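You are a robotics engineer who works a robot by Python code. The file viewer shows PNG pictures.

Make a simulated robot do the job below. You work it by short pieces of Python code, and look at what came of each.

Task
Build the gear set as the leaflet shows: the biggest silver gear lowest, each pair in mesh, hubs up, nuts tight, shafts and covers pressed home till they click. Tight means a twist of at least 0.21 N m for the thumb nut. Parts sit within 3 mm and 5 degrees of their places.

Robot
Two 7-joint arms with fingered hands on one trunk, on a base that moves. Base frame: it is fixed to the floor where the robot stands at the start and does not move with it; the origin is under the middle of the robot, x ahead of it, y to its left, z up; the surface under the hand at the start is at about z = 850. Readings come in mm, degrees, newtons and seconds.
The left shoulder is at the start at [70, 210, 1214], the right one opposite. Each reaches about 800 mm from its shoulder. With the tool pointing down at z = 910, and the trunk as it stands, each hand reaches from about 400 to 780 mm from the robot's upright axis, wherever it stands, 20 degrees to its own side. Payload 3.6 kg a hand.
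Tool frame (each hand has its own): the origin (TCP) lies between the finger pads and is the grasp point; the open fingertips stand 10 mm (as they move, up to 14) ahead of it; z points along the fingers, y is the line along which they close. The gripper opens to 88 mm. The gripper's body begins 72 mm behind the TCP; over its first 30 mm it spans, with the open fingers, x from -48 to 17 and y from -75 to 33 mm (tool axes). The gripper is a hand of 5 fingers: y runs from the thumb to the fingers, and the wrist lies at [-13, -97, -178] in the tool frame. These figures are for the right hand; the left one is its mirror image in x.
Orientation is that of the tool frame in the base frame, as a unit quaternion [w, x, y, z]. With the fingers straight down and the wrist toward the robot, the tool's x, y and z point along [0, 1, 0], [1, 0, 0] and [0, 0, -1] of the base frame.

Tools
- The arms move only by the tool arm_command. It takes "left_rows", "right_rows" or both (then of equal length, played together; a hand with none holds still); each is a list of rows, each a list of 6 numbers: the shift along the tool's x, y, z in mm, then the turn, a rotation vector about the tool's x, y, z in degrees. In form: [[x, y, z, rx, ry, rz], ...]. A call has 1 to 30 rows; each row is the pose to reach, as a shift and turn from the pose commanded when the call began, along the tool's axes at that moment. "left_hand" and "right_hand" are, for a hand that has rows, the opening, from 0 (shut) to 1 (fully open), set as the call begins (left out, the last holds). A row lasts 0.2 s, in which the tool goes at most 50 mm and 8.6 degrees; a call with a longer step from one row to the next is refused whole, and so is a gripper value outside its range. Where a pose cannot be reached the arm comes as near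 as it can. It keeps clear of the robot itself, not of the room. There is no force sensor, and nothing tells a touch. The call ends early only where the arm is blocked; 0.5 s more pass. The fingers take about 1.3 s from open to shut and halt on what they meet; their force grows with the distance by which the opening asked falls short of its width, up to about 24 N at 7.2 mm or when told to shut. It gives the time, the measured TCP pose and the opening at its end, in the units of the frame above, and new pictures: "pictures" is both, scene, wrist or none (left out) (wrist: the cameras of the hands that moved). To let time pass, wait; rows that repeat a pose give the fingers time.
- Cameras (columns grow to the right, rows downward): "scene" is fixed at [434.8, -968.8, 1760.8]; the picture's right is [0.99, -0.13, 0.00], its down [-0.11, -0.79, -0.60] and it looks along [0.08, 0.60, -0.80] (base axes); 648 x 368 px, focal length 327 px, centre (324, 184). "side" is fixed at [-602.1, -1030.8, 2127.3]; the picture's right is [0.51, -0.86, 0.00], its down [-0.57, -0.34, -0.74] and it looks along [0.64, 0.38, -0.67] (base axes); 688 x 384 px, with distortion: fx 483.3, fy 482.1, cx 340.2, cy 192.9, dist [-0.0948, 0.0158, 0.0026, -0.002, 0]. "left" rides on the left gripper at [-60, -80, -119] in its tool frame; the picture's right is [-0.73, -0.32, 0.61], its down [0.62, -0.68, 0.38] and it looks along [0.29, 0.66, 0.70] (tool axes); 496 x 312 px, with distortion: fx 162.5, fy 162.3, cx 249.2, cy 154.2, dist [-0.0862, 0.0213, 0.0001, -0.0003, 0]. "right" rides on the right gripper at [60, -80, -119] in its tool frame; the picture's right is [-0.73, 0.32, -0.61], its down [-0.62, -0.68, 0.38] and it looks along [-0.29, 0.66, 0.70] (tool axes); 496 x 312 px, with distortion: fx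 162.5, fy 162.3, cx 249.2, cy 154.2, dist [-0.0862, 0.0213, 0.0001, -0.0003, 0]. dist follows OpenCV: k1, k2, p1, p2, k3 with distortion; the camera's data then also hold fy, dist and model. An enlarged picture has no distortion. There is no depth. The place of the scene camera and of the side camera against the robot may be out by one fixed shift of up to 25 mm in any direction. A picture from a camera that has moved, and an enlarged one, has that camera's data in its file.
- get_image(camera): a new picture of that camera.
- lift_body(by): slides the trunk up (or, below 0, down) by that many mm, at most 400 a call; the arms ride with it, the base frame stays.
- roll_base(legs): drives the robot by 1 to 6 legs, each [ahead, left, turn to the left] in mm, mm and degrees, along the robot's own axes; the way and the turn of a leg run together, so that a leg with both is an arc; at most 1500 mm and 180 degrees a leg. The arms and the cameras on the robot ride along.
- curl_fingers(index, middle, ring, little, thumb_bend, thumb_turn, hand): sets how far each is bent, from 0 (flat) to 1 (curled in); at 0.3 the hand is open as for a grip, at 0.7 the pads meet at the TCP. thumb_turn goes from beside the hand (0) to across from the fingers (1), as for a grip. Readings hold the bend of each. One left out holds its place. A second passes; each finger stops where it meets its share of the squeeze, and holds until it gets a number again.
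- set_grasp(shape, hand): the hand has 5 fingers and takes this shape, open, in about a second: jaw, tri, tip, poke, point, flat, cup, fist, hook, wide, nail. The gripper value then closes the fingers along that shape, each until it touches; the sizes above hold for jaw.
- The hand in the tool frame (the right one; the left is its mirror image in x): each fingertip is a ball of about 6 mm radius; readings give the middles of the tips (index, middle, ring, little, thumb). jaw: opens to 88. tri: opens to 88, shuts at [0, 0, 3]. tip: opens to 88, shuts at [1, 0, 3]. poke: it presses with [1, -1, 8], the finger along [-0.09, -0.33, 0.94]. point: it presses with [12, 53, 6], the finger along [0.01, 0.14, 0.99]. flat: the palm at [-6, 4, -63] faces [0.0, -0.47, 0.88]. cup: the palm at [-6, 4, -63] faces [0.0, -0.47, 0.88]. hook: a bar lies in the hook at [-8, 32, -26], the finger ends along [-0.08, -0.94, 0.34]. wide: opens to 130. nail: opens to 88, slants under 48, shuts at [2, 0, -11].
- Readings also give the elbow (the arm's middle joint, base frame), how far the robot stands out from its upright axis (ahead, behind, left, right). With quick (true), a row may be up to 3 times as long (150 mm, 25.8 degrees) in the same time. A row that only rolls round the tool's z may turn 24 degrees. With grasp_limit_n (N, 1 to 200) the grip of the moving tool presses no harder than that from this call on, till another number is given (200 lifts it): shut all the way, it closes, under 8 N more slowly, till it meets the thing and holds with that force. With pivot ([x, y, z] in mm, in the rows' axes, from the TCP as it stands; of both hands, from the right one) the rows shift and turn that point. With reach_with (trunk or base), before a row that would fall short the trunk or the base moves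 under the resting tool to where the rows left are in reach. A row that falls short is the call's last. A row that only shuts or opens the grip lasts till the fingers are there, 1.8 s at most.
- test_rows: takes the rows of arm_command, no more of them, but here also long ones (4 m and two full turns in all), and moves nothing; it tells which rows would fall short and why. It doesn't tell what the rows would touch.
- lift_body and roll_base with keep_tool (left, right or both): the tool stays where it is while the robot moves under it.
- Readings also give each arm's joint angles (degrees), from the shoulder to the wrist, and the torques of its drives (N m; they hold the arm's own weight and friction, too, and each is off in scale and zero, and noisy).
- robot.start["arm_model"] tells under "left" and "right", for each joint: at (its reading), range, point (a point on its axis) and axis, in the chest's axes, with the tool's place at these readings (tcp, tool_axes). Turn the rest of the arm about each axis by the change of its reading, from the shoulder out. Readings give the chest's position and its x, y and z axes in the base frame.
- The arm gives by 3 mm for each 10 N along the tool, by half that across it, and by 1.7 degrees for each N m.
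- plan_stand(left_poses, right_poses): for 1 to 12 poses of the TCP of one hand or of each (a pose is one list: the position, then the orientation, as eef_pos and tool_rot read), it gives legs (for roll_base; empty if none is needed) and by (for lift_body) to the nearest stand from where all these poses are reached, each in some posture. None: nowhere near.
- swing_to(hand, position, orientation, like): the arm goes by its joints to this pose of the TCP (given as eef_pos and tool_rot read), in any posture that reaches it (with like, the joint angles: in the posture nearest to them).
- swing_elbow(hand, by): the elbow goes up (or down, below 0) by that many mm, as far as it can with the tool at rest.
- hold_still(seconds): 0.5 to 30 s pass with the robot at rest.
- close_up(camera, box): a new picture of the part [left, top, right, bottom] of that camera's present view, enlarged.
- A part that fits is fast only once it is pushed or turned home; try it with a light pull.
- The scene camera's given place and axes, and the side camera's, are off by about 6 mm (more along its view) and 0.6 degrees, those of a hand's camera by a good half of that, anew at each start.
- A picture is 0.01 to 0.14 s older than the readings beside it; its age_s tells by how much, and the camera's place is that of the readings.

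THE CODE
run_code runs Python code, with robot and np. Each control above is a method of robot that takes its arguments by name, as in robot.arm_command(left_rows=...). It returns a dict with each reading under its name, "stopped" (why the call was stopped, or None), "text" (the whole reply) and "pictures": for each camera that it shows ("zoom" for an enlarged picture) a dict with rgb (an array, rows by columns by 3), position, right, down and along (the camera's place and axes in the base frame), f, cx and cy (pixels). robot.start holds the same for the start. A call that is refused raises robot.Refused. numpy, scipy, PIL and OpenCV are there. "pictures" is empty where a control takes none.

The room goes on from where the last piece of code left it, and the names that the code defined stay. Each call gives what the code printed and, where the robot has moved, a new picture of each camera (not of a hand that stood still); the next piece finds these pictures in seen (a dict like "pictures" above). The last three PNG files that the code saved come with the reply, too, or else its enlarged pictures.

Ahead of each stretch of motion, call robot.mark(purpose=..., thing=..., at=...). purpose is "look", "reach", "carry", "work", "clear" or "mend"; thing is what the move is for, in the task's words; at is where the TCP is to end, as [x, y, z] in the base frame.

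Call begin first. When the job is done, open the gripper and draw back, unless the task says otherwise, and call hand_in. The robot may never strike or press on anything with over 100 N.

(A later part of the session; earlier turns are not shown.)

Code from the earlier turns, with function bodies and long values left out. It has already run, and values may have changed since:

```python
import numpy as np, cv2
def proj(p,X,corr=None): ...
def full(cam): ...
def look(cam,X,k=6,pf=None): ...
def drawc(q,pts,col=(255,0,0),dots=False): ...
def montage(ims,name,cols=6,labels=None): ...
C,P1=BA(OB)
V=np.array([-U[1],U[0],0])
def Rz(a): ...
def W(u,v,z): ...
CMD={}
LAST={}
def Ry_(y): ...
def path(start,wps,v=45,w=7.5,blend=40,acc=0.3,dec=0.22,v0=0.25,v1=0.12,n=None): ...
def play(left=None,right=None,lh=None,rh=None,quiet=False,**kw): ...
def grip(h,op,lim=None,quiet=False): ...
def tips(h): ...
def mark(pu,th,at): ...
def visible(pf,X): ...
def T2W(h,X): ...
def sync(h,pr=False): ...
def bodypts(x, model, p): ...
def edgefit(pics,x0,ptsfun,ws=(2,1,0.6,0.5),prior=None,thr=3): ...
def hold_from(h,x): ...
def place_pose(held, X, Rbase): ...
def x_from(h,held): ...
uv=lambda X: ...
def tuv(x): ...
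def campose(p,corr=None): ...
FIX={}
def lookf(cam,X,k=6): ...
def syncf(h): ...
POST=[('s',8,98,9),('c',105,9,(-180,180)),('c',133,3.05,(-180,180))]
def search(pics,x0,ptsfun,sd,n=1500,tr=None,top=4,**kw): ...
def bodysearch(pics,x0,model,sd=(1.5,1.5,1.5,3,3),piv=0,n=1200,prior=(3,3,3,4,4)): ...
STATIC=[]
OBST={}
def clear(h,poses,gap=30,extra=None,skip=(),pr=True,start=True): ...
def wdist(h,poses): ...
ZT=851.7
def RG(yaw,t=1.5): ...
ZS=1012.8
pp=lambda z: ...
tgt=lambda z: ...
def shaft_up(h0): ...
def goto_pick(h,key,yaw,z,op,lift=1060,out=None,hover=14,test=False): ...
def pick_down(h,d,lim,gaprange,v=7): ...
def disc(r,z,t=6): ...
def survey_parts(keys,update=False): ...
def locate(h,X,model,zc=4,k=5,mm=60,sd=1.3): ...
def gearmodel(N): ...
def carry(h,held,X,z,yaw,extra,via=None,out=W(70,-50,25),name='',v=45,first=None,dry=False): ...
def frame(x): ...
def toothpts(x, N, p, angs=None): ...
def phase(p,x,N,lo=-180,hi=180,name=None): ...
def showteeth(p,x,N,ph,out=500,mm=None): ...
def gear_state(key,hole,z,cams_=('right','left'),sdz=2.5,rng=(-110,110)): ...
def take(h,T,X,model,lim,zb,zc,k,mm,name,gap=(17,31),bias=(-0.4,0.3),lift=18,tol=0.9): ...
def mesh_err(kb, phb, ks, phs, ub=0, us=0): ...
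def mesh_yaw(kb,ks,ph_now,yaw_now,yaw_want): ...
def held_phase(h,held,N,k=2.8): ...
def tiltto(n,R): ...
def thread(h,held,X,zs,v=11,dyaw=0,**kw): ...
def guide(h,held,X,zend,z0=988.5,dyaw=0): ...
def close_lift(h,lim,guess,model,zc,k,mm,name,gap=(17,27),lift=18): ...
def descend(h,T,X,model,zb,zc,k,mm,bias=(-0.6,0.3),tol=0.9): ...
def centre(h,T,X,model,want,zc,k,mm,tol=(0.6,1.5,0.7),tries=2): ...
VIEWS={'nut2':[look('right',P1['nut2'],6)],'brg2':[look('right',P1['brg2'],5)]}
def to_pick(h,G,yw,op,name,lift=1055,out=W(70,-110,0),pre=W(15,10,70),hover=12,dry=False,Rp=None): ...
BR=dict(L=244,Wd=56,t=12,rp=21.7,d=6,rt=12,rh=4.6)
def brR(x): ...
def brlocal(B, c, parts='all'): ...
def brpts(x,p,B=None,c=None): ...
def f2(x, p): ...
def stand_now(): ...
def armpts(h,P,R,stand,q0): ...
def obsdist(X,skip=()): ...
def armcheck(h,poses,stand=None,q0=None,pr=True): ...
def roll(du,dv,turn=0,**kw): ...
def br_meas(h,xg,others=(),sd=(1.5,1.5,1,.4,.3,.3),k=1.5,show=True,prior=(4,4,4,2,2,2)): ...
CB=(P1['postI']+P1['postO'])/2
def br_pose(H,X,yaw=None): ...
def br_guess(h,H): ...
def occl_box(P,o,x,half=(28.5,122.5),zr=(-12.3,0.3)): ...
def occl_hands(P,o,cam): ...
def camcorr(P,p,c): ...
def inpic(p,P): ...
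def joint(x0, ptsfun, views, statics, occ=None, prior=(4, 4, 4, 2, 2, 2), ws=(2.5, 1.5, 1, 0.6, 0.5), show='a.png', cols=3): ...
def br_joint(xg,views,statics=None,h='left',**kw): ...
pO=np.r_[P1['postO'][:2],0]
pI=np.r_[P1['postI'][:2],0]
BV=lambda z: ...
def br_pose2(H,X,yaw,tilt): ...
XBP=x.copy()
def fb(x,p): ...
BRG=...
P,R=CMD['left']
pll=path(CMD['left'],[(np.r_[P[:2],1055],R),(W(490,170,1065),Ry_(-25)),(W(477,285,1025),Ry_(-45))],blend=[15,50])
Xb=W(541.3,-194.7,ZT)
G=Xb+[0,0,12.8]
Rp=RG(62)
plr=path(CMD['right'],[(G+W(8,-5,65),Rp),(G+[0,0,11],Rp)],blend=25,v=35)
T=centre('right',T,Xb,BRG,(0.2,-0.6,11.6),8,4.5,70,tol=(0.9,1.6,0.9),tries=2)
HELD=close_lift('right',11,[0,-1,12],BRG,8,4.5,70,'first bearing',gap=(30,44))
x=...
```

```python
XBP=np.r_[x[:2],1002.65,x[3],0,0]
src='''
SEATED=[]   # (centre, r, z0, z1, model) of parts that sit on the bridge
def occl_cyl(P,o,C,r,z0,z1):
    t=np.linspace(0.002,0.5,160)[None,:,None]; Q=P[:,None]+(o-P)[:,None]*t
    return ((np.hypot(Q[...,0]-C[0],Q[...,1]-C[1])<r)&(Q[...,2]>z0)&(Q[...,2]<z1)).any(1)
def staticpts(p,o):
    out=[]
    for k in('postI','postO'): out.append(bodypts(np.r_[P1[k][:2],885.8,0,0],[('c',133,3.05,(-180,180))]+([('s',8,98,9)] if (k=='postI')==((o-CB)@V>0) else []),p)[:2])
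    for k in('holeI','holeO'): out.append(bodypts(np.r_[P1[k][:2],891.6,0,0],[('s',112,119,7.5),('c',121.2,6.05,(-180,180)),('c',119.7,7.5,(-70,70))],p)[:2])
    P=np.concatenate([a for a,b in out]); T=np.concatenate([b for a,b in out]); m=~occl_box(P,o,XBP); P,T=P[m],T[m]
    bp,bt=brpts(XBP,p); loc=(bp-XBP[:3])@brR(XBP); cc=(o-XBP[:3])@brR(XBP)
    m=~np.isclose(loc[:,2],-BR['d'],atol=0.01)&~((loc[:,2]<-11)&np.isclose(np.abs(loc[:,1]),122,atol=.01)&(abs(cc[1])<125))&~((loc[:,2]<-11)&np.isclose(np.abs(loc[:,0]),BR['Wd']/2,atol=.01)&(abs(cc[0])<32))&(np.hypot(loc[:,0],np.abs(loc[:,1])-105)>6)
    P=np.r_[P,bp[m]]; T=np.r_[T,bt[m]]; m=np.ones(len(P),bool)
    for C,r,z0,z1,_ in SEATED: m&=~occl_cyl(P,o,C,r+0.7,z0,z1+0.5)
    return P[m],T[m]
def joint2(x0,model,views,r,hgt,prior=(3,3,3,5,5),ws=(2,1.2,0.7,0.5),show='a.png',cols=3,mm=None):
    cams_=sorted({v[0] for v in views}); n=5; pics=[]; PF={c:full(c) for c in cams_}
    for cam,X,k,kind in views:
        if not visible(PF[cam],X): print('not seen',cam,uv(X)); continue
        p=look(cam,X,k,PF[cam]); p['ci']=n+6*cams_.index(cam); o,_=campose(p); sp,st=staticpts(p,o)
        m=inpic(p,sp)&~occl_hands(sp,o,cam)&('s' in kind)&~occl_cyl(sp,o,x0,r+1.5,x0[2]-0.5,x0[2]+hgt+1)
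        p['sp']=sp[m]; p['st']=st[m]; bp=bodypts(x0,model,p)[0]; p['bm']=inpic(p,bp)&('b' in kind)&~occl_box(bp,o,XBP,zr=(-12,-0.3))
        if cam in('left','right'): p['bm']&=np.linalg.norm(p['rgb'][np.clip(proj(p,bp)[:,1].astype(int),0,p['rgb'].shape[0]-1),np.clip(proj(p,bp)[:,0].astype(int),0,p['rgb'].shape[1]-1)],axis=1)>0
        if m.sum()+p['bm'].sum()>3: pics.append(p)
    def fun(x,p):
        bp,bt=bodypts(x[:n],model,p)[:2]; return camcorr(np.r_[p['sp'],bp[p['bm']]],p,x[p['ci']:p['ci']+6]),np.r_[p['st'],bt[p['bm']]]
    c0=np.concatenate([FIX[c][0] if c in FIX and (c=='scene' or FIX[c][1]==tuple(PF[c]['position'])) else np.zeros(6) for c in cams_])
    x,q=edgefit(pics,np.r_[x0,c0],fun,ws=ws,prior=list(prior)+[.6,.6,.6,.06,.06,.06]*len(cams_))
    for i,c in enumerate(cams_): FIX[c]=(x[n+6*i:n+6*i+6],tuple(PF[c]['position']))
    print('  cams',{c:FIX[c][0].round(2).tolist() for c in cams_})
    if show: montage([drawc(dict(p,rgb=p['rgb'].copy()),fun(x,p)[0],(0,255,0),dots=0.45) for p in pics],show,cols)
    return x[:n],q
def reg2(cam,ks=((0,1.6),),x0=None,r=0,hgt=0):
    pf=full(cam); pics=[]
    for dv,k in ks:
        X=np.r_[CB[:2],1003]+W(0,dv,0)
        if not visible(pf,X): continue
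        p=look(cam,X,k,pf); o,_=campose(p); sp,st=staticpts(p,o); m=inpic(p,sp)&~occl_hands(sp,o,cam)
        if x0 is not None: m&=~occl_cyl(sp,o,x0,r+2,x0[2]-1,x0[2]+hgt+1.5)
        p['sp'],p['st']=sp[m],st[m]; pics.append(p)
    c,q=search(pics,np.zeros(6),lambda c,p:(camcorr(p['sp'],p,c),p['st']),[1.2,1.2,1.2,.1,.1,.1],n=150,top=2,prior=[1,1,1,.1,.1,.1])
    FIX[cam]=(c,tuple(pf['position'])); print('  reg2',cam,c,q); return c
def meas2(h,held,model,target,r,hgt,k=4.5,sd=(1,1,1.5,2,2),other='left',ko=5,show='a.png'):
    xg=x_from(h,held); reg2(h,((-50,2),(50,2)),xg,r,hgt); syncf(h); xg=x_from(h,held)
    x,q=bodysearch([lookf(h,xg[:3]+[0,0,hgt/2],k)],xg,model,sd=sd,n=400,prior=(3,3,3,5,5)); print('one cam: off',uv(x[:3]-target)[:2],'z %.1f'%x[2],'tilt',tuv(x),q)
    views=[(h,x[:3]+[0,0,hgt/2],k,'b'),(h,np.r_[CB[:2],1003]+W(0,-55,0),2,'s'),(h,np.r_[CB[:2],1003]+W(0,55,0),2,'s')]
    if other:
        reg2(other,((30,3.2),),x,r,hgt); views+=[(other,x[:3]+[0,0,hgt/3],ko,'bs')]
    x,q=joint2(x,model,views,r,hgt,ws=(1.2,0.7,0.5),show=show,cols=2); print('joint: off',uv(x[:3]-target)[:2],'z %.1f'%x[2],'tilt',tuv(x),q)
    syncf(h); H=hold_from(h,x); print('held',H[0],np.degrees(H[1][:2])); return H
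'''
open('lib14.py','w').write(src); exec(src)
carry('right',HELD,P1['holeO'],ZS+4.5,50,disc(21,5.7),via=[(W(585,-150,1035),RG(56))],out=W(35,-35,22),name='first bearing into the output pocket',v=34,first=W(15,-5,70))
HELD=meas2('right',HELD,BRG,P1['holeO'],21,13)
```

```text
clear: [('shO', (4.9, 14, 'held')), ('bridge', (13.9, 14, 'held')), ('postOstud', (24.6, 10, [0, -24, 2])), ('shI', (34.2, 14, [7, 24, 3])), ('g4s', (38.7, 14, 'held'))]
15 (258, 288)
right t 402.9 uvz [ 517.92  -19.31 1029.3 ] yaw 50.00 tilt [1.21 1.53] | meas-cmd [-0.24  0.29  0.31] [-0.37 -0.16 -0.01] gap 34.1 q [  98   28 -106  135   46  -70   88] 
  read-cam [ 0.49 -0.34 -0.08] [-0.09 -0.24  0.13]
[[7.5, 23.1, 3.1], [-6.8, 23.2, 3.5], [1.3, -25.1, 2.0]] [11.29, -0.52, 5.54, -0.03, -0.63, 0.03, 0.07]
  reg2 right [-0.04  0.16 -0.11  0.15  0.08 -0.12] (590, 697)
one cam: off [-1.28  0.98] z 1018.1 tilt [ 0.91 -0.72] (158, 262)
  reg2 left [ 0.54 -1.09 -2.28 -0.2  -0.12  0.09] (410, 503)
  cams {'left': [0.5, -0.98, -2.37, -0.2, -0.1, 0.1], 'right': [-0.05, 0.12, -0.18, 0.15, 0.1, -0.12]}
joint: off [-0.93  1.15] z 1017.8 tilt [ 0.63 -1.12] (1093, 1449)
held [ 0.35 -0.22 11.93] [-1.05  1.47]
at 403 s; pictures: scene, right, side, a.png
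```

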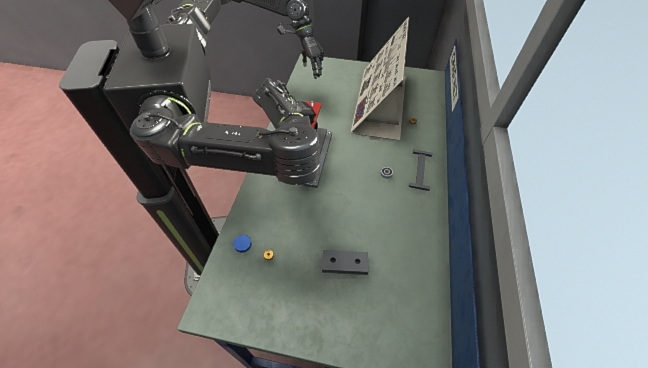

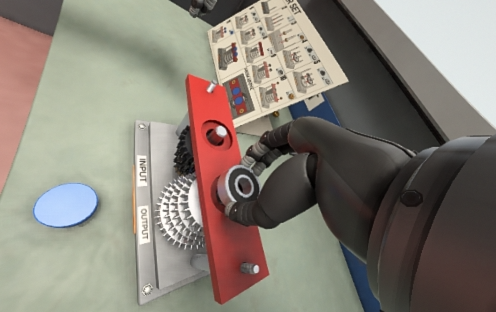

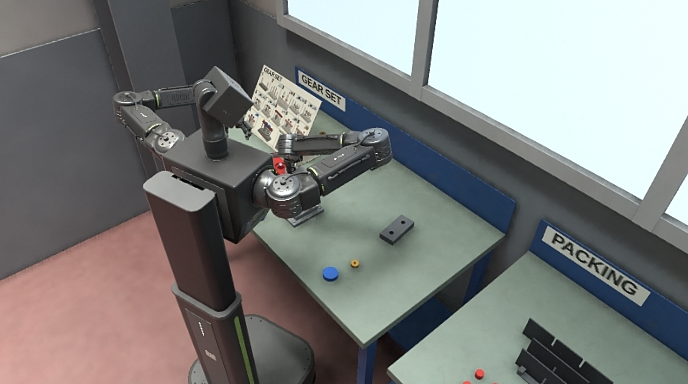

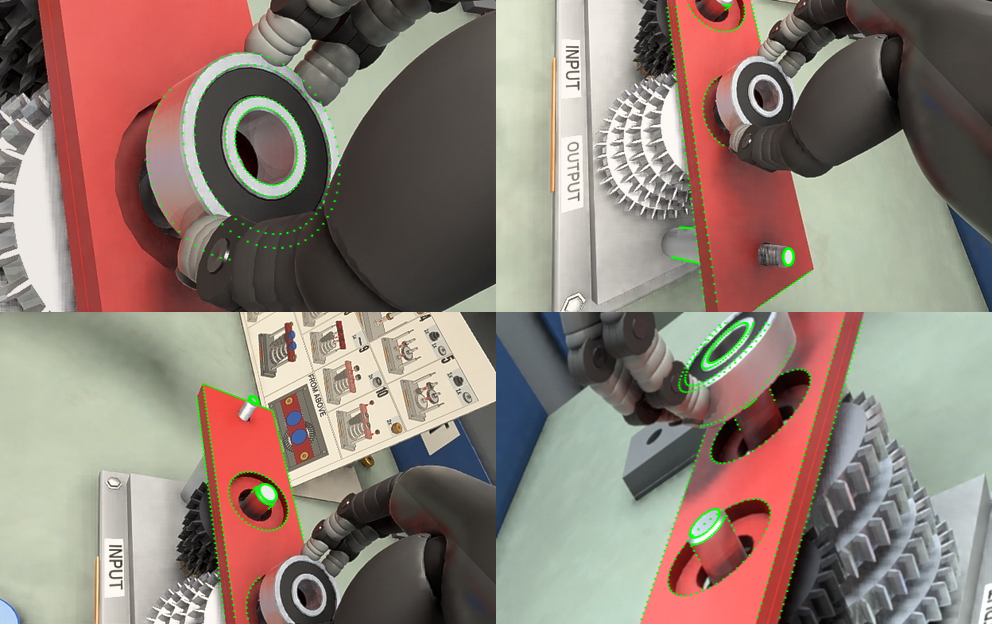

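```python
def steps(h,held,X,zs,dyaw=0,**kw):
    R=place_pose(held,X,Rz(dyaw)@CMD[h][1])[1]; play(**{h:[(np.r_[X[:2],z]-R@held[0],R) for z in zs]},**kw); sync(h,1); print(tips(h)[[0,1,4]].tolist(),LAST[h+'_joint torques'])
steps('right',HELD,P1['holeO'],[1016.5,1014.8,1013,1011.3,1009.5,1007.5])
H2=meas2('right',HELD,BRG,P1['holeO'],21,13)
```

```text
right t 404.4 uvz [ 519.49  -20.45 1019.3 ] yaw 49.91 tilt [1.72 0.5 ] | meas-cmd [ 1.13 -0.7  -0.14] [ 0.05  0.02 -0.12] gap 34.6 q [ 100   26 -110  134   44  -69   90] 
  read-cam [ 0.57 -1.32 -0.49] [-0.2   0.03 -0.12]
[[7.5, 23.1, 3.1], [-6.8, 23.2, 3.5], [1.3, -25.1, 2.0]] [11.4, -0.08, 5.37, 0.07, -0.56, -0.27, 0.0]
  reg2 right [-0.    0.94 -0.29 -0.03  0.06 -0.07] (522, 642)
one cam: off [-0.37 -0.42] z 1008.4 tilt [ 0.98 -0.67] (155, 262)
  reg2 left [ 0.41 -1.41 -2.72 -0.29 -0.11  0.09] (410, 481)
  cams {'left': [0.35, -1.26, -2.72, -0.26, -0.11, 0.13], 'right': [0.0, 0.81, -0.36, -0.05, 0.06, -0.06]}
joint: off [ 0.02 -0.16] z 1008.0 tilt [ 0.72 -1.09] (1025, 1423)
held [ 0.86 -0.36 11.79] [-2.18  1.22]
at 404 s; pictures: scene, right, side, a.png
```

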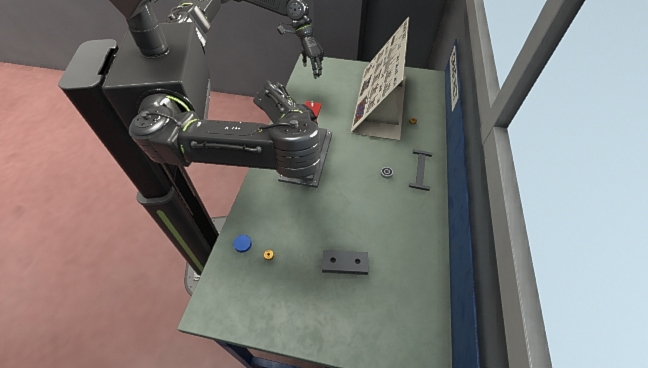

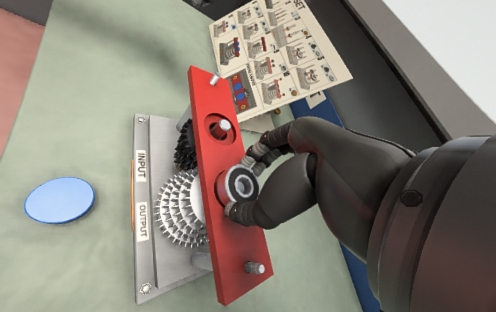

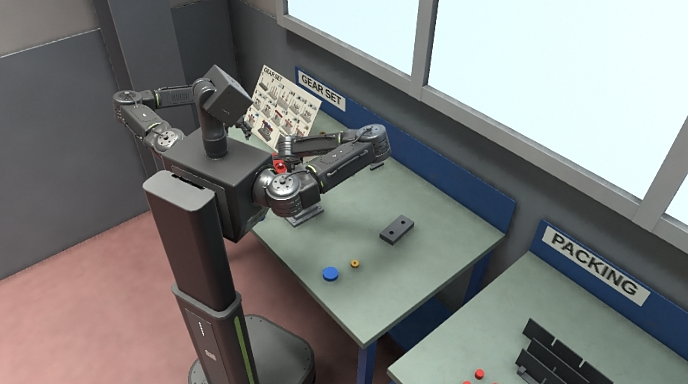

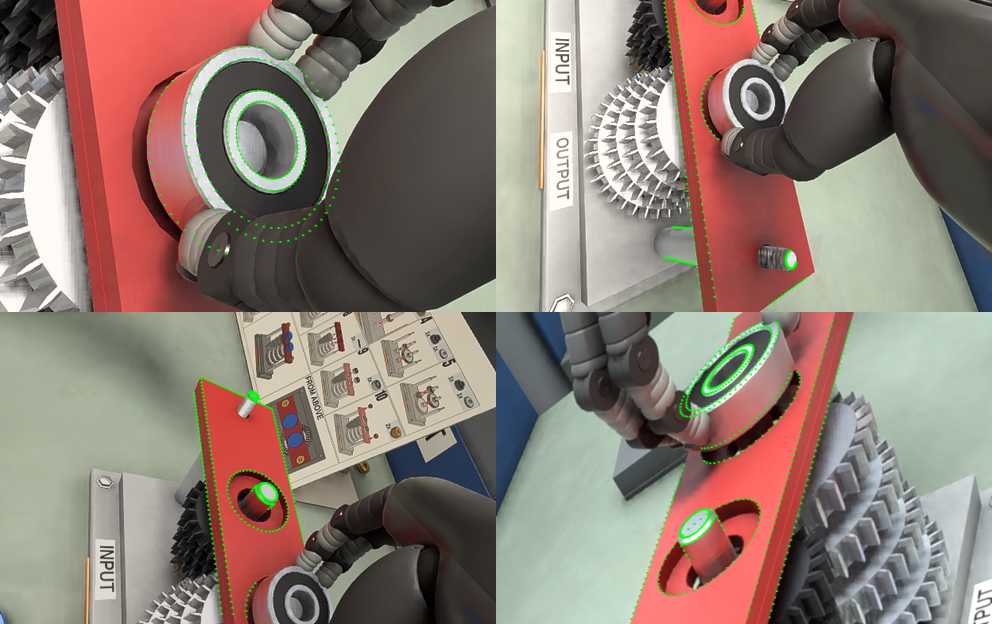

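```python
Hm=(H2[0],(H2[1]+HELD[1])/2)
steps('right',Hm,P1['holeO'],[1006.5,1004.5,1003,1001.8,1000.8])
H3=meas2('right',H2,BRG,P1['holeO'],21,13,show=None)
mark('clear','first bearing',CMD['right'][0]); grip('right',0.58); sync('right')
def seat_state(model,X,z,r,hgt,cams_=(('right',4.5),('left',5)),sdz=2):
    x0=np.r_[X[:2],z+0.5,0,0]; views=[]; pics=[]
    for c,k in cams_:
        reg2(c,((-50,2),(50,2)) if k<4.9 else ((30,3.2),),x0,r,hgt+4); pics.append(lookf(c,x0[:3]+[0,0,hgt/2],k)); views+=[(c,x0[:3]+[0,0,hgt/2],k,'bs')]
        if k<4.9: views+=[(c,np.r_[CB[:2],1003]+W(0,s*55,0),2,'s') for s in(-1,1)]
    x,q=bodysearch(pics,x0,model,sd=(.5,.5,sdz,1.5,1.5),n=400,prior=(3,3,6,5,5))
    x,q=joint2(x,model,views,r,hgt,ws=(1.2,0.7,0.5),cols=2); print('seat: off',uv(x[:3]-X)[:2],'z-seat %.2f'%(x[2]-z),'tilt',tuv(x),q); return x
BRGT=BRG[:4]
x=seat_state(BRGT,P1['holeO'],996.7,21,13)
```

```text
right t 405.7 uvz [ 517.85  -20.61 1013.8 ] yaw 50.02 tilt [2.36 0.16] | meas-cmd [-0.92 -0.74  1.18] [ 0.16 -0.26 -0.02] gap 34.7 q [  99   26 -111  134   43  -69   90] 
  read-cam [-1.32 -0.87 -0.97] [-0.07  0.01  0.02]
[[8.0, 21.7, 2.7], [-7.0, 21.8, 3.7], [1.2, -25.1, 2.5]] [10.68, 1.93, 3.87, -0.94, -0.36, -0.63, -0.01]
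  reg2 right [-1.75  0.27  0.43  0.08  0.15 -0.15] (451, 584)
one cam: off [ 0.3 -0.1] z 1002.2 tilt [-3.74  1.21] (183, 262)
  reg2 left [ 0.43  0.28 -3.08 -0.16 -0.15  0.12] (385, 462)
  cams {'left': [0.28, 0.68, -3.27, -0.14, -0.13, 0.13], 'right': [-1.78, 0.28, 0.4, 0.09, 0.16, -0.14]}
joint: off [ 0.72 -0.15] z 1001.8 tilt [-4.34  1.65] (944, 1308)
held [-0.25 -0.33 11.8 ] [2.55 0.27]
right t 407.4 uvz [ 520.02  -19.84 1011.1 ] yaw 50.02 tilt [2.36 0.16] | meas-cmd [ 1.49 -0.47 -2.53] [-0.05  0.2  -0.06] gap 51.7 q [  98   26 -111  133   43  -69   90] 
  reg2 right [ 0.03  0.58 -0.15 -0.01 -0.01 -0.09] (465, 562)
  reg2 left [-0.09  0.01 -2.59 -0.15 -0.02  0.08] (364, 458)
  cams {'left': [-0.12, 0.04, -2.45, -0.15, -0.01, 0.11], 'right': [-0.01, 0.56, -0.17, -0.02, -0.0, -0.1]}
seat: off [ 0.08 -0.05] z-seat 5.70 tilt [-3.66  0.35] (1075, 1343)
at 407 s; pictures: scene, right, side, a.png
```

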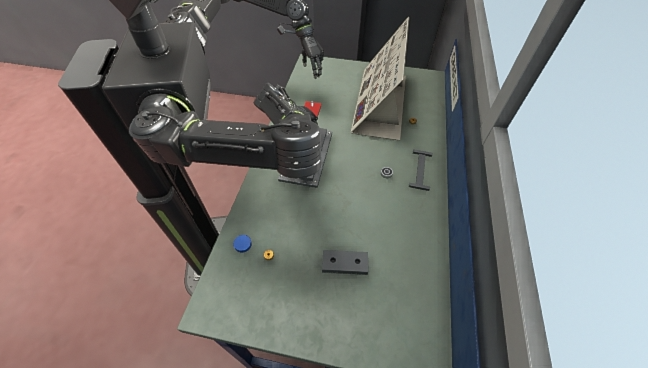

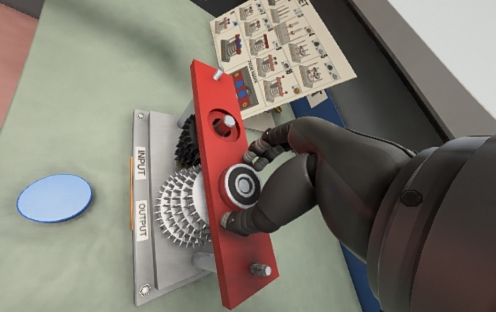

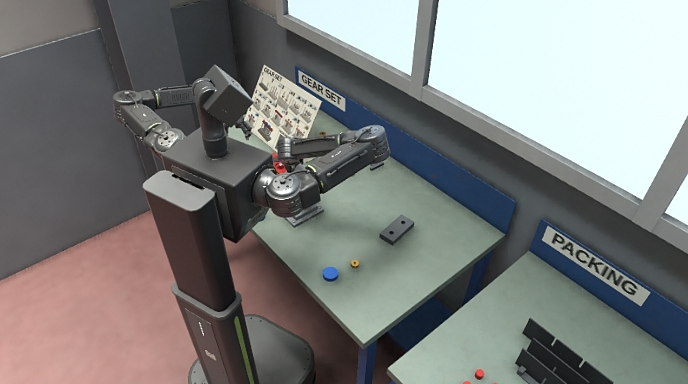

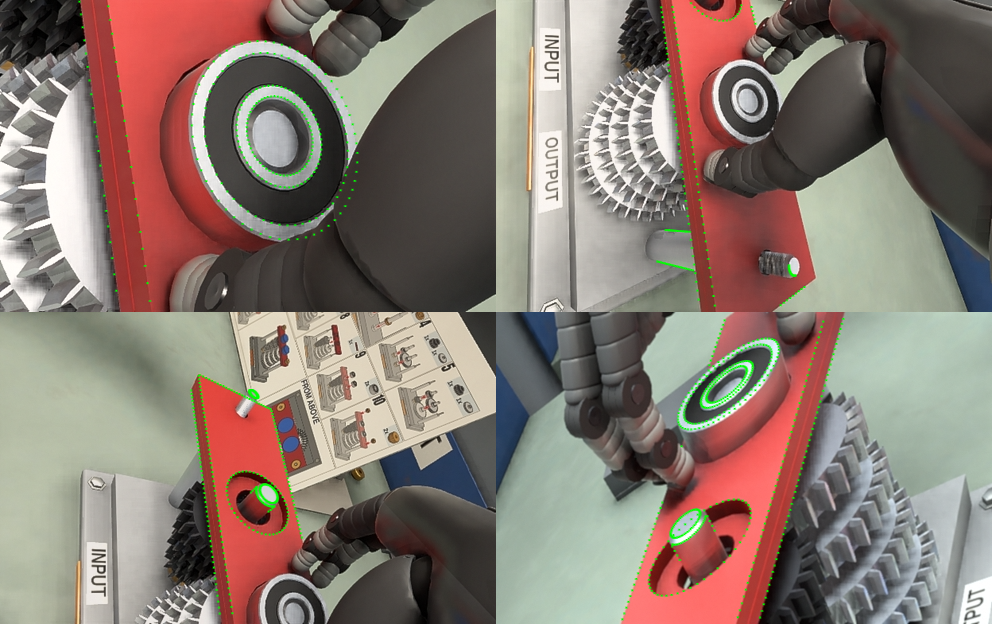

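```python
XBRG=x.copy()
ST3=[(np.r_[P1['postI'][:2],885.8],[('c',133,3.05,(-180,180)),('s',8,98,9)],0),(np.r_[P1['postO'][:2],885.8],[('c',133,3.05,(-180,180)),('s',8,98,9)],0),(np.r_[P1['holeI'][:2],891.6],[('s',112,119,7.5),('c',121.2,6.05,(-180,180)),('c',119.7,7.5,(-70,70))],0)]
x=br_joint(XBP,[('right',pO+[0,0,995],4,'bs'),('right',np.r_[P1['holeI'][:2],1005]+W(0,30,0),4,'bs'),('left',np.r_[CB[:2],1000]+W(0,60,0),4.5,'bs')],statics=ST3,h=None,ws=(1.5,1,0.6,0.5),prior=(2,2,1,1,1,1),show='b.png')
for s,k in((-1,'holeO'),(1,'holeI')): print(k,'pocket-shaft',uv(x[:3]+brR(x)@[0,s*35,0]-P1[k])[:2])
a=look('right',XBRG[:3]+[0,0,4],6); b=look('left',XBRG[:3]+[0,0,4],6); c=look('side',XBRG[:3],6); montage([a['rgb'],b['rgb']],'a.png'); print(tips('right')[[0,1,4]],[uv(T2W('right',t)) for t in tips('right')[[0,1,4]]])
```

```text
left [-0.04 -0.78 -2.21 -0.26 -0.01  0.1 ]
   right [ 0.15  0.48 -0.07 -0.06 -0.04 -0.06]
bridge [ 518.41   15.71 1002.58] [-0.45  0.01  0.13] (820, 1083)
   postI hole off [0.75 0.33] underside z 990.6
   postO hole off [-0.7  0.3] underside z 990.6
holeO pocket-shaft [-0.17  0.31]
holeI pocket-shaft [0.29 0.35]
[[  7.3  30.8   3.2]
 [ -8.7  30.6   3.4]
 [  0.2 -33.5   1.6]] [array([ 533.71,    9.26, 1008.98]), array([ 545.84,   -1.18, 1009.21]), array([ 497.77,  -44.55, 1008.99])]
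at 407 s; pictures: b.png, a.png
```

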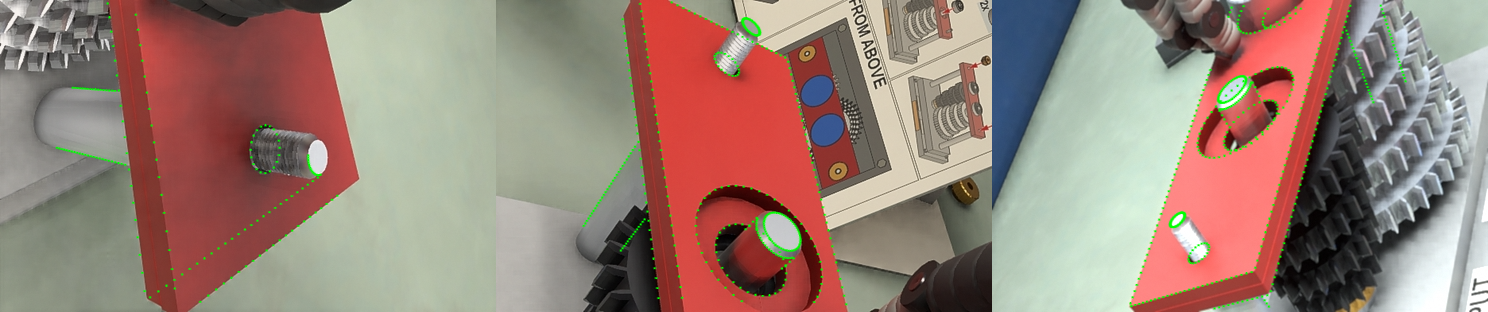

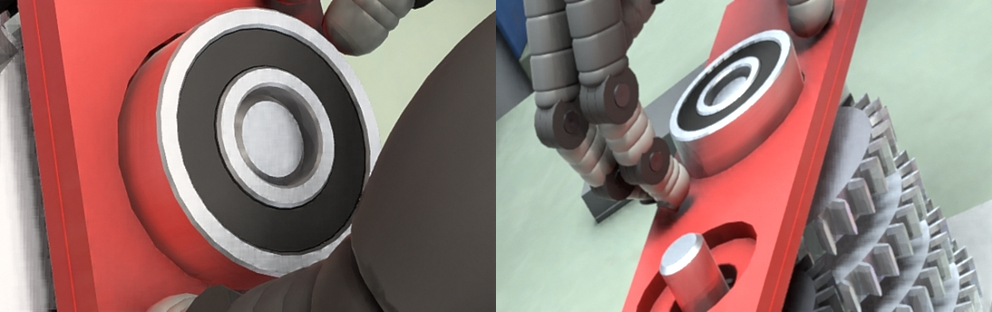

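```python
reg2('right',((-50,2),(50,2)),XBRG,21,17); P,R=syncf('right')
R2=RG(50); cg=np.r_[P1['holeO'][:2],1014.7]+W(-0.5,0.1,0)-R2@np.array([0,-0.6,0])
mark('mend','first bearing, hanging on the pocket rim',cg)
play(right=[(P+[0,0,2.5],R),(cg,R2)],quiet=True); grip('right',0,lim=8,quiet=True); print(LAST['right_finger_gap'],tips('right')[[0,1,4]].tolist())
play(right=[(cg+W(-0.2,0.1,0.7),R2),(cg+W(-0.5,0.3,1.5),R2)]); sync('right',1)
H3=meas2('right',(np.array([0,-0.4,12.6]),np.array([0,0.026,-1.])),BRG,P1['holeO'],21,13)
```

```text
reg2 right [-0.19  0.53 -0.19 -0.02  0.08 -0.13] (448, 562)
34.2 [[6.8, 21.4, 4.1], [-7.3, 22.0, 2.7], [0.3, -26.6, 2.2]]
right t 410.9 uvz [ 518.15  -19.97 1016.6 ] yaw 50.00 tilt [0.97 0.87] | meas-cmd [ 0.45 -1.23  0.38] [-0.28 -0.01 -0.  ] gap 34.2 q [  99   27 -110  134   44  -68   90] 
  read-cam [-0.11 -1.    1.19] [-0.   -0.01  0.06]
  reg2 right [ 0.02  0.31 -0.21  0.07  0.15 -0.14] (462, 583)
one cam: off [ 0.2  -0.08] z 1002.3 tilt [-3.79 -0.04] (193, 262)
  reg2 left [ 0.54  0.26 -4.08 -0.25 -0.18 -0.07] (369, 461)
  cams {'left': [0.52, 0.38, -3.99, -0.25, -0.16, -0.07], 'right': [0.05, 0.24, -0.26, 0.05, 0.15, -0.12]}
joint: off [ 0.67 -0.06] z 1001.9 tilt [-4.35  0.33] (984, 1331)
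held [-0.55 -0.33 13.93] [ 3.2  -1.16]
at 411 s; pictures: scene, right, side, a.png
```

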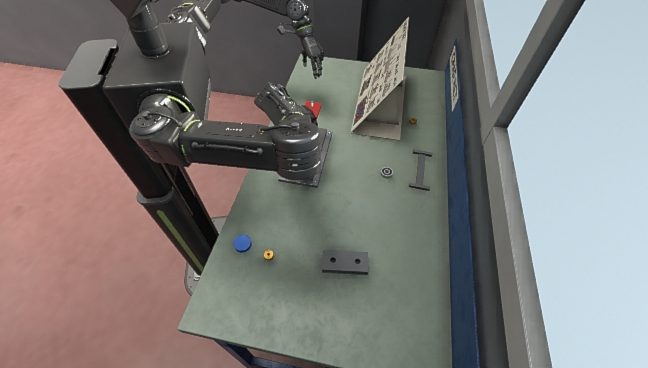

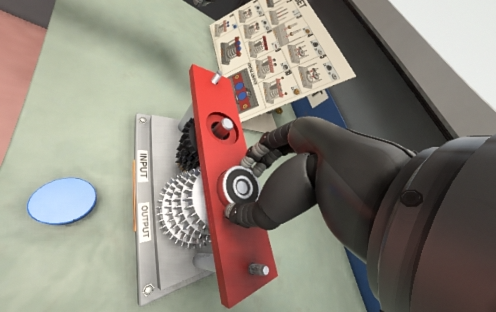

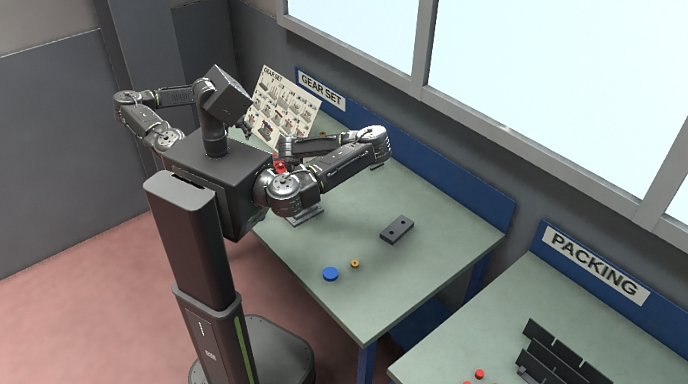

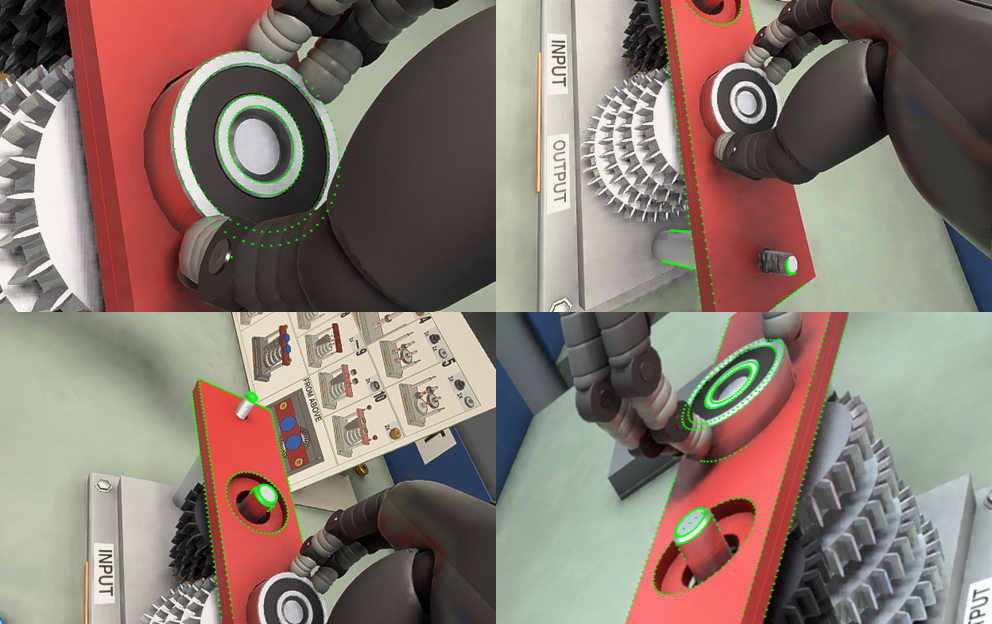

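```python
tg=place_pose(H3,np.r_[P1['holeO'][:2],1004.0]+W(-0.3,0.2,0),CMD['right'][1])
pl=path(CMD['right'],[tg],n=4,v0=1,v1=1); play(right=pl); sync('right',1); print(tips('right')[[0,1,4]].tolist())
H4=meas2('right',H3,BRG,P1['holeO'],21,13,sd=(1,1,1.5,3,3))
```

```text
right t 412.1 uvz [ 518.78  -19.64 1017.8 ] yaw 50.14 tilt [-3.34  0.83] | meas-cmd [ 0.19 -0.57 -0.13] [-0.32  0.15  0.15] gap 31.6 q [ 100   28 -110  132   49  -64   88] 
  read-cam [ 0.63 -2.33 -1.47] [-0.23  0.13  0.06]
[[6.8, 21.4, 4.1], [-8.4, 22.1, 2.9], [0.5, -20.9, 2.2]]
  reg2 right [-0.18  1.01  0.06 -0.12 -0.   -0.1 ] (475, 604)
one cam: off [0.15 0.29] z 1002.2 tilt [-2.85 -3.3 ] (201, 262)
  reg2 left [ 0.52  0.17 -3.81 -0.24 -0.19 -0.06] (384, 462)
  cams {'left': [0.46, 0.31, -3.83, -0.23, -0.18, -0.04], 'right': [-0.19, 1.07, -0.01, -0.08, -0.0, -0.11]}
joint: off [0.48 0.33] z 1001.8 tilt [-3.35 -3.14] (989, 1341)
held [-2.   0.3 16.8] [ 3.68 -5.91]
at 412 s; pictures: scene, right, side, a.png
```

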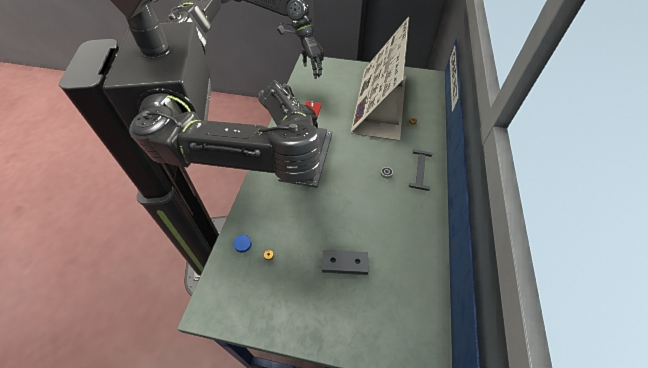

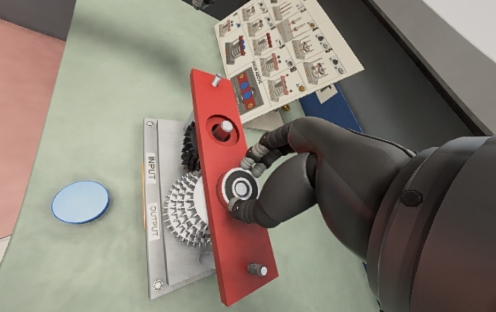

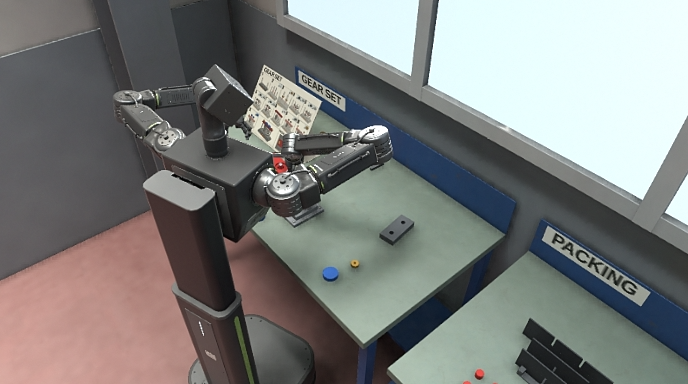

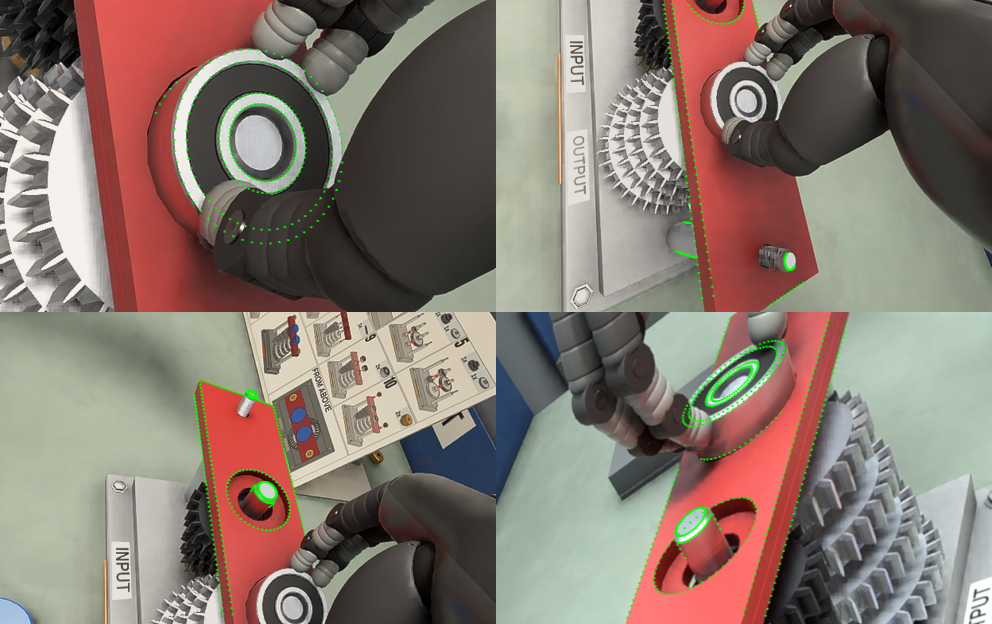

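```python
XI=np.r_[P1['holeI'][:2],1002.65]
a=lookf('right',XI,6); b=lookf('left',XI,6)
def fp(x,p): return bodypts(np.r_[x[:2],1002.65,0,0],[('c',0,x[2],(-180,180))],p)
for p in(a,b):
    x,q=edgefit([p],np.r_[XI[:2],21.3],fp,ws=(1.2,0.7,0.5),prior=[3,3,3]); print('pocket',uv(np.r_[x[:2],0]-XI)[:2],x[2],q)
xb=x_from('right',H4); c=lookf('right',xb[:3]+[0,0,7],6); d=lookf('left',xb[:3]+[0,0,5],6)
from PIL import Image
big=lambda p: np.array(Image.fromarray(p['rgb']).resize((992,624),Image.BICUBIC))
montage([big(a),big(c),big(b),big(d)],'a.png',2)
```

```text
pocket [0.17 0.47] 21.248215718800473 (60, 60)
pocket [0.3  0.14] 21.208701402577436 (51, 60)
at 412 s; pictures: a.png
```

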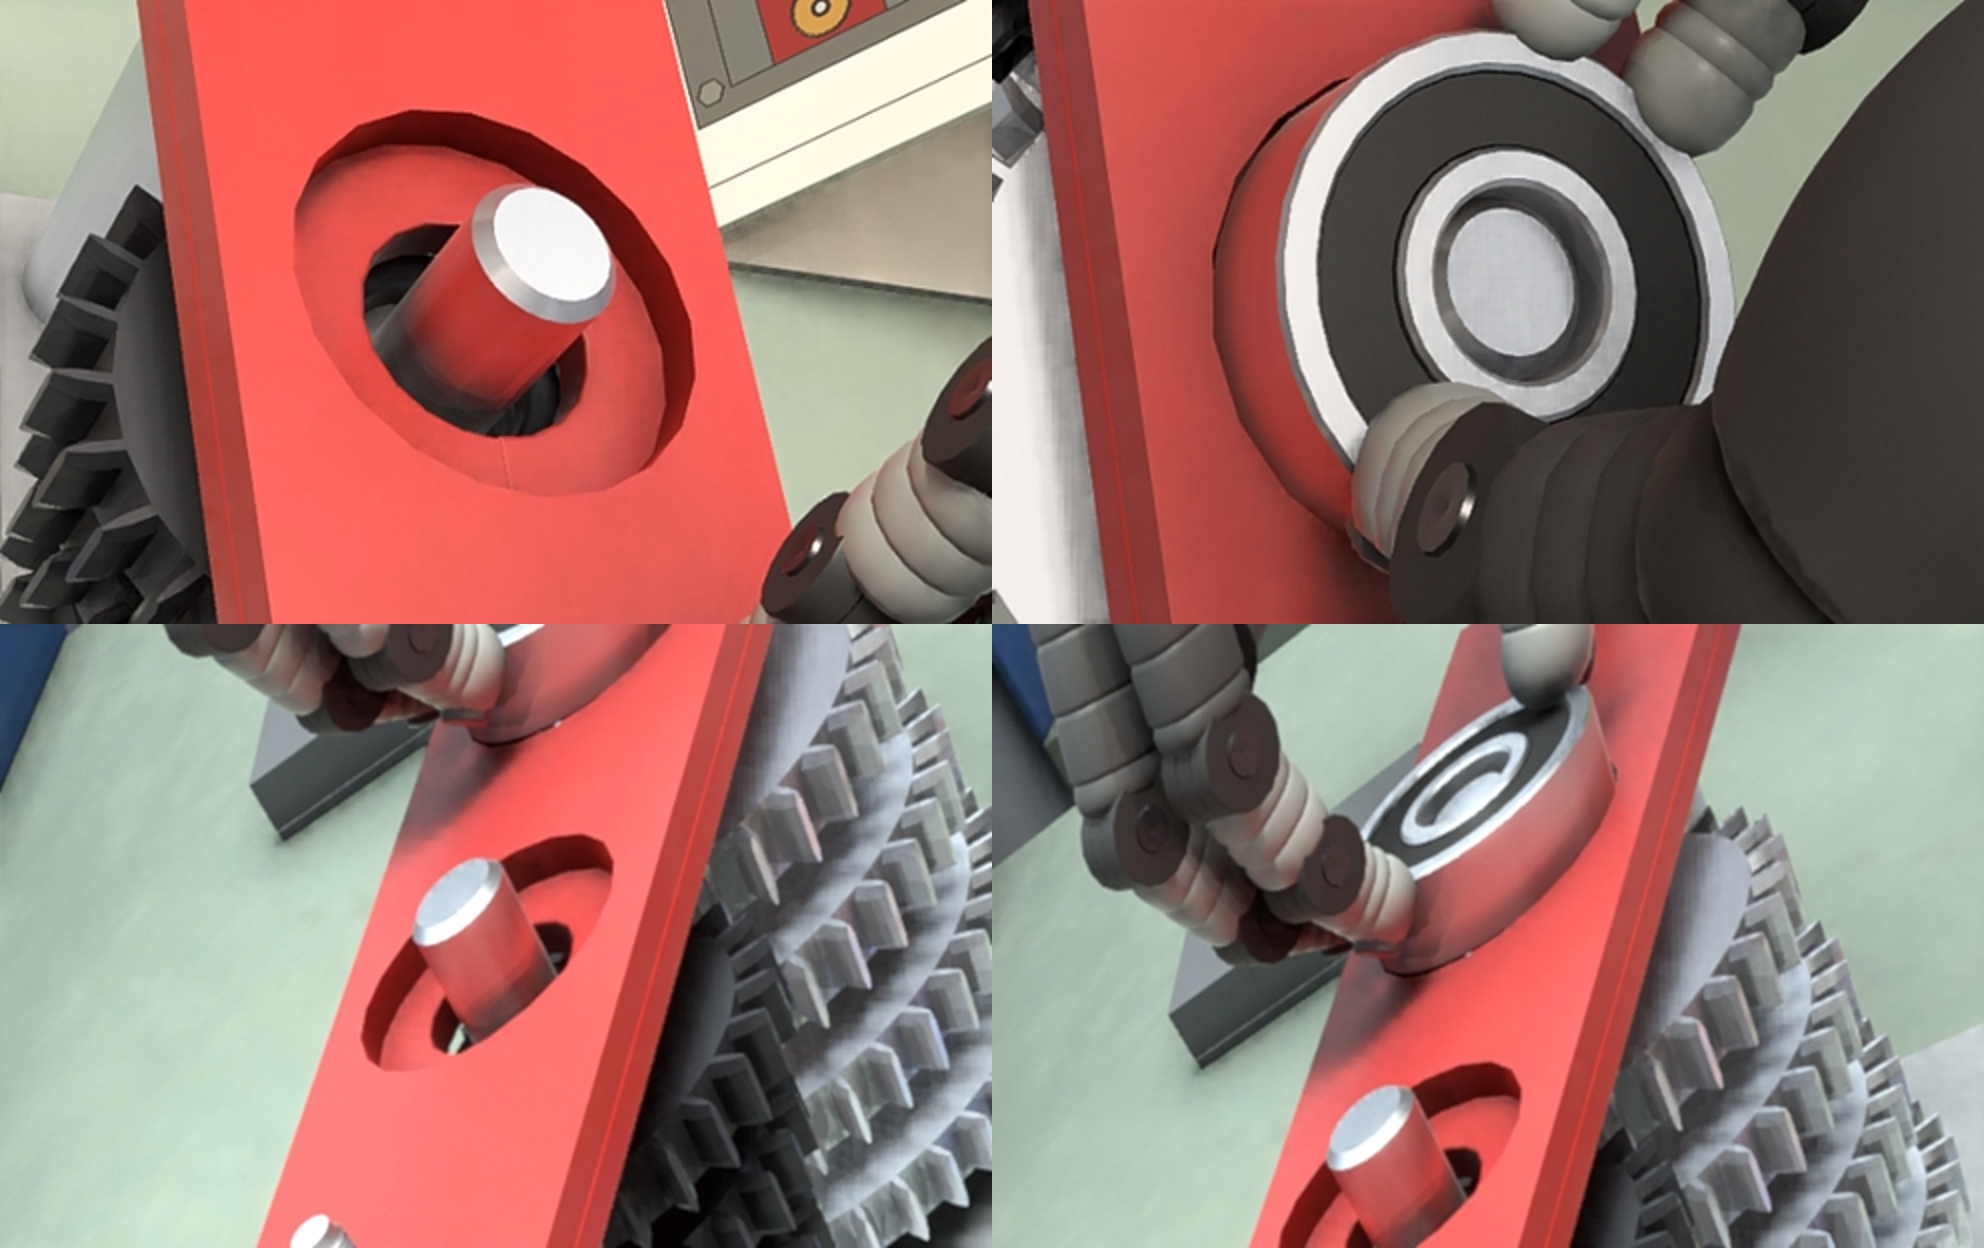

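```python
XBRG=x_from('right',H4); P,R=CMD['right']; R2=RG(45)
def over_high(h,xb,top,R2,rho,ytip,dz):
    t=tuv(xb); a=np.arctan2(-t[1],-t[0]); C=np.r_[xb[:2],top+dz+6]+W(rho*np.cos(a),rho*np.sin(a),0); return C-R2@np.array([0,ytip,3.3])
G=over_high('right',XBRG,1016.5,R2,17.8,30.3,3.0); print(uv(G),uv(P))
mark('mend','first bearing, press its high edge',G)
play(right=[(P+[0,0,1],R),(P+[0,0,6],R),((P+G)/2+[0,0,6],R2),(G+[0,0,0.5],R2),(G,R2)],rh=0.55); sync('right',1); print(tips('right')[[0,1,4]].tolist())
XBRG=seat_state(BRGT,P1['holeO'],1001.5,21,13); syncf('right'); print([uv(T2W('right',t)-np.r_[P1['holeO'][:2],0]) for t in tips('right')[[0,1,4]]])
```

```text
[ 510.29  -28.56 1028.01] [ 518.03  -18.49 1018.7 ]
right t 413.7 uvz [ 508.91  -29.82 1027.9 ] yaw 44.91 tilt [1.09 1.16] | meas-cmd [-1.38 -1.26 -0.11] [ 0.1  -0.02 -0.09] gap 48.7 q [ 105   25 -113  137   46  -70  100] 
  read-cam [ 0.07 -1.18  0.36] [-0.2  -0.06 -0.05]
[[8.5, 29.6, 4.1], [-8.2, 29.7, 2.7], [-0.4, -31.0, 1.6]]
  reg2 right [-0.47  0.74 -0.09  0.08  0.22 -0.09] (533, 665)
  reg2 left [ 0.55 -0.06 -3.8  -0.27 -0.17 -0.06] (395, 463)
  cams {'left': [0.62, -0.3, -3.85, -0.31, -0.19, -0.03], 'right': [-0.49, 0.51, -0.1, 0.01, 0.22, -0.09]}
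seat: off [0.04 0.26] z-seat -3.78 tilt [ 0.07 -0.09] (1307, 1691)
[array([   5.6 ,   17.46, 1024.32]), array([  17.43,    5.68, 1025.7 ]), array([ -31.05,  -31.68, 1024.96])]
at 414 s; pictures: scene, right, side, a.png
```

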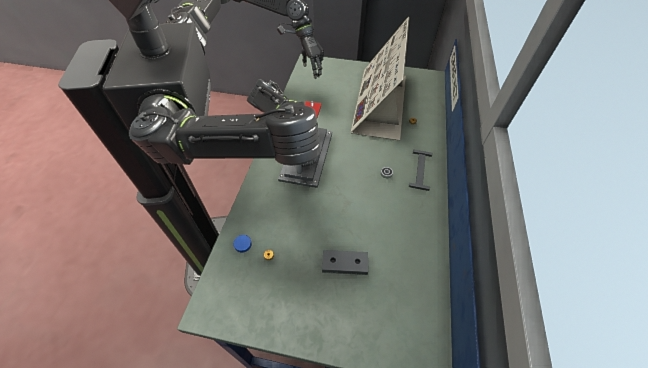

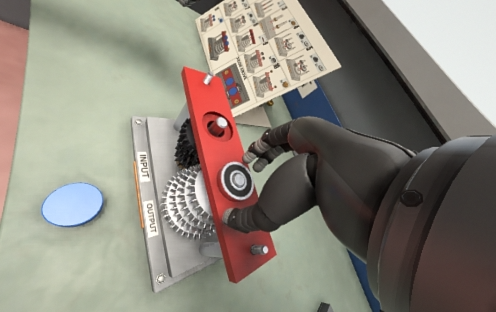

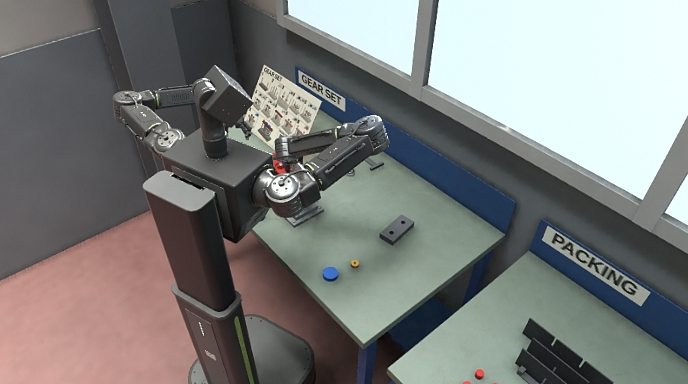

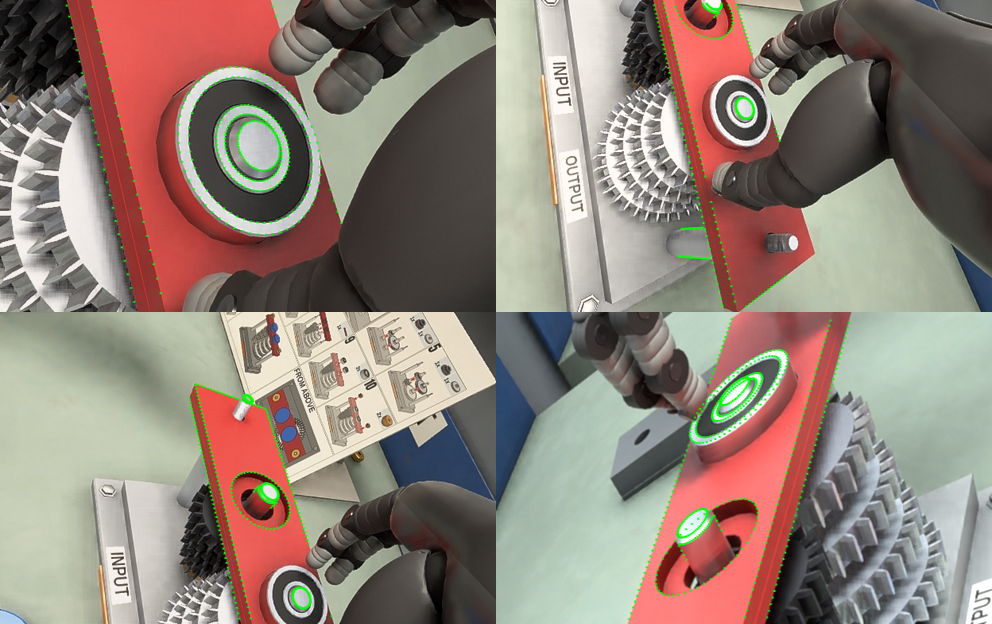

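```python
BRG=[('c',14,20.55,(-180,180)),('c',14,17.9,(-180,180)),('c',14,10.6,(-180,180)),('c',14,8.25,(-180,180)),('c',0.5,21,(-65,65))]; BRGT=BRG[:4]
SEATED.append((P1['holeO'],21,996.7,1010.7,None)); OBST['brgO']=('cyl',P1['holeO'],21,1011)
p=VIEWS['brg2'][1]; x,q=search([p],np.r_[P1['brg2'][:2],ZT],lambda x,p:bodypts(np.r_[x,0,0],BRG,p),[1.5,1.5,.5],n=200,prior=[5,5,1]); print(uv(x),q)
Xb=np.r_[x[:2],ZT]; G=Xb+[0,0,12.5]; Rp=RG(42)
P,R=CMD['right']; pl=path(CMD['right'],[(P+W(8,0,22),R),(W(640,-20,1050),Rp),(G+W(-15,0,70),Rp),(G+[0,0,11],Rp)],blend=[12,50,25]); o=clear('right',pl,53,skip=('table',)); armcheck('right',pl); print(len(pl),wdist('right',pl))
assert min(v[0] for v in o.values())>3
mark('reach','second bearing',G); play(right=pl,rh=0.6); sync('right',1)
T=locate('right',Xb,BRG,zc=8,k=4.5,mm=70); print(tips('right')[[0,1,4]].tolist())
```

```text
[812.05  -9.08 849.55] (214, 262)
clear: [('brgO', (11.0, 0, [7, 34, 3])), ('shO', (13.0, 0, [7, 34, 3])), ('bridge', (18.4, 0, [0, -34, 2])), ('postOstud', (37.8, 1, [0, -34, 2])), ('shI', (38.4, 0, [7, 34, 3]))]
right ik err 0.0 margin 7 arm clear (111, 'bridge', 12) q [ 64.  19. -80.  57.  54. -41.  24.] elbow [ 572. -311. 1123.] reach 553
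13 (276, 553)
right t 416.8 uvz [812.63 -10.69 876.1 ] yaw 42.17 tilt [0.75 1.11] | meas-cmd [ 0.58 -1.61  0.9 ] [0.1  0.36 0.18] gap 52.2 q [  83   16 -120   59   75  -24   40] 
  read-cam [ 0.58 -0.45  1.54] [-0.07 -0.02  0.13]
part d [-0.28  1.28 -0.23] (190, 262) in tool [ 1.85  0.89 23.13]
[[8.3, 32.4, 4.0], [-6.9, 32.5, 2.8], [0.9, -32.9, 2.3]]
at 417 s; pictures: scene, right, side, a.png
```

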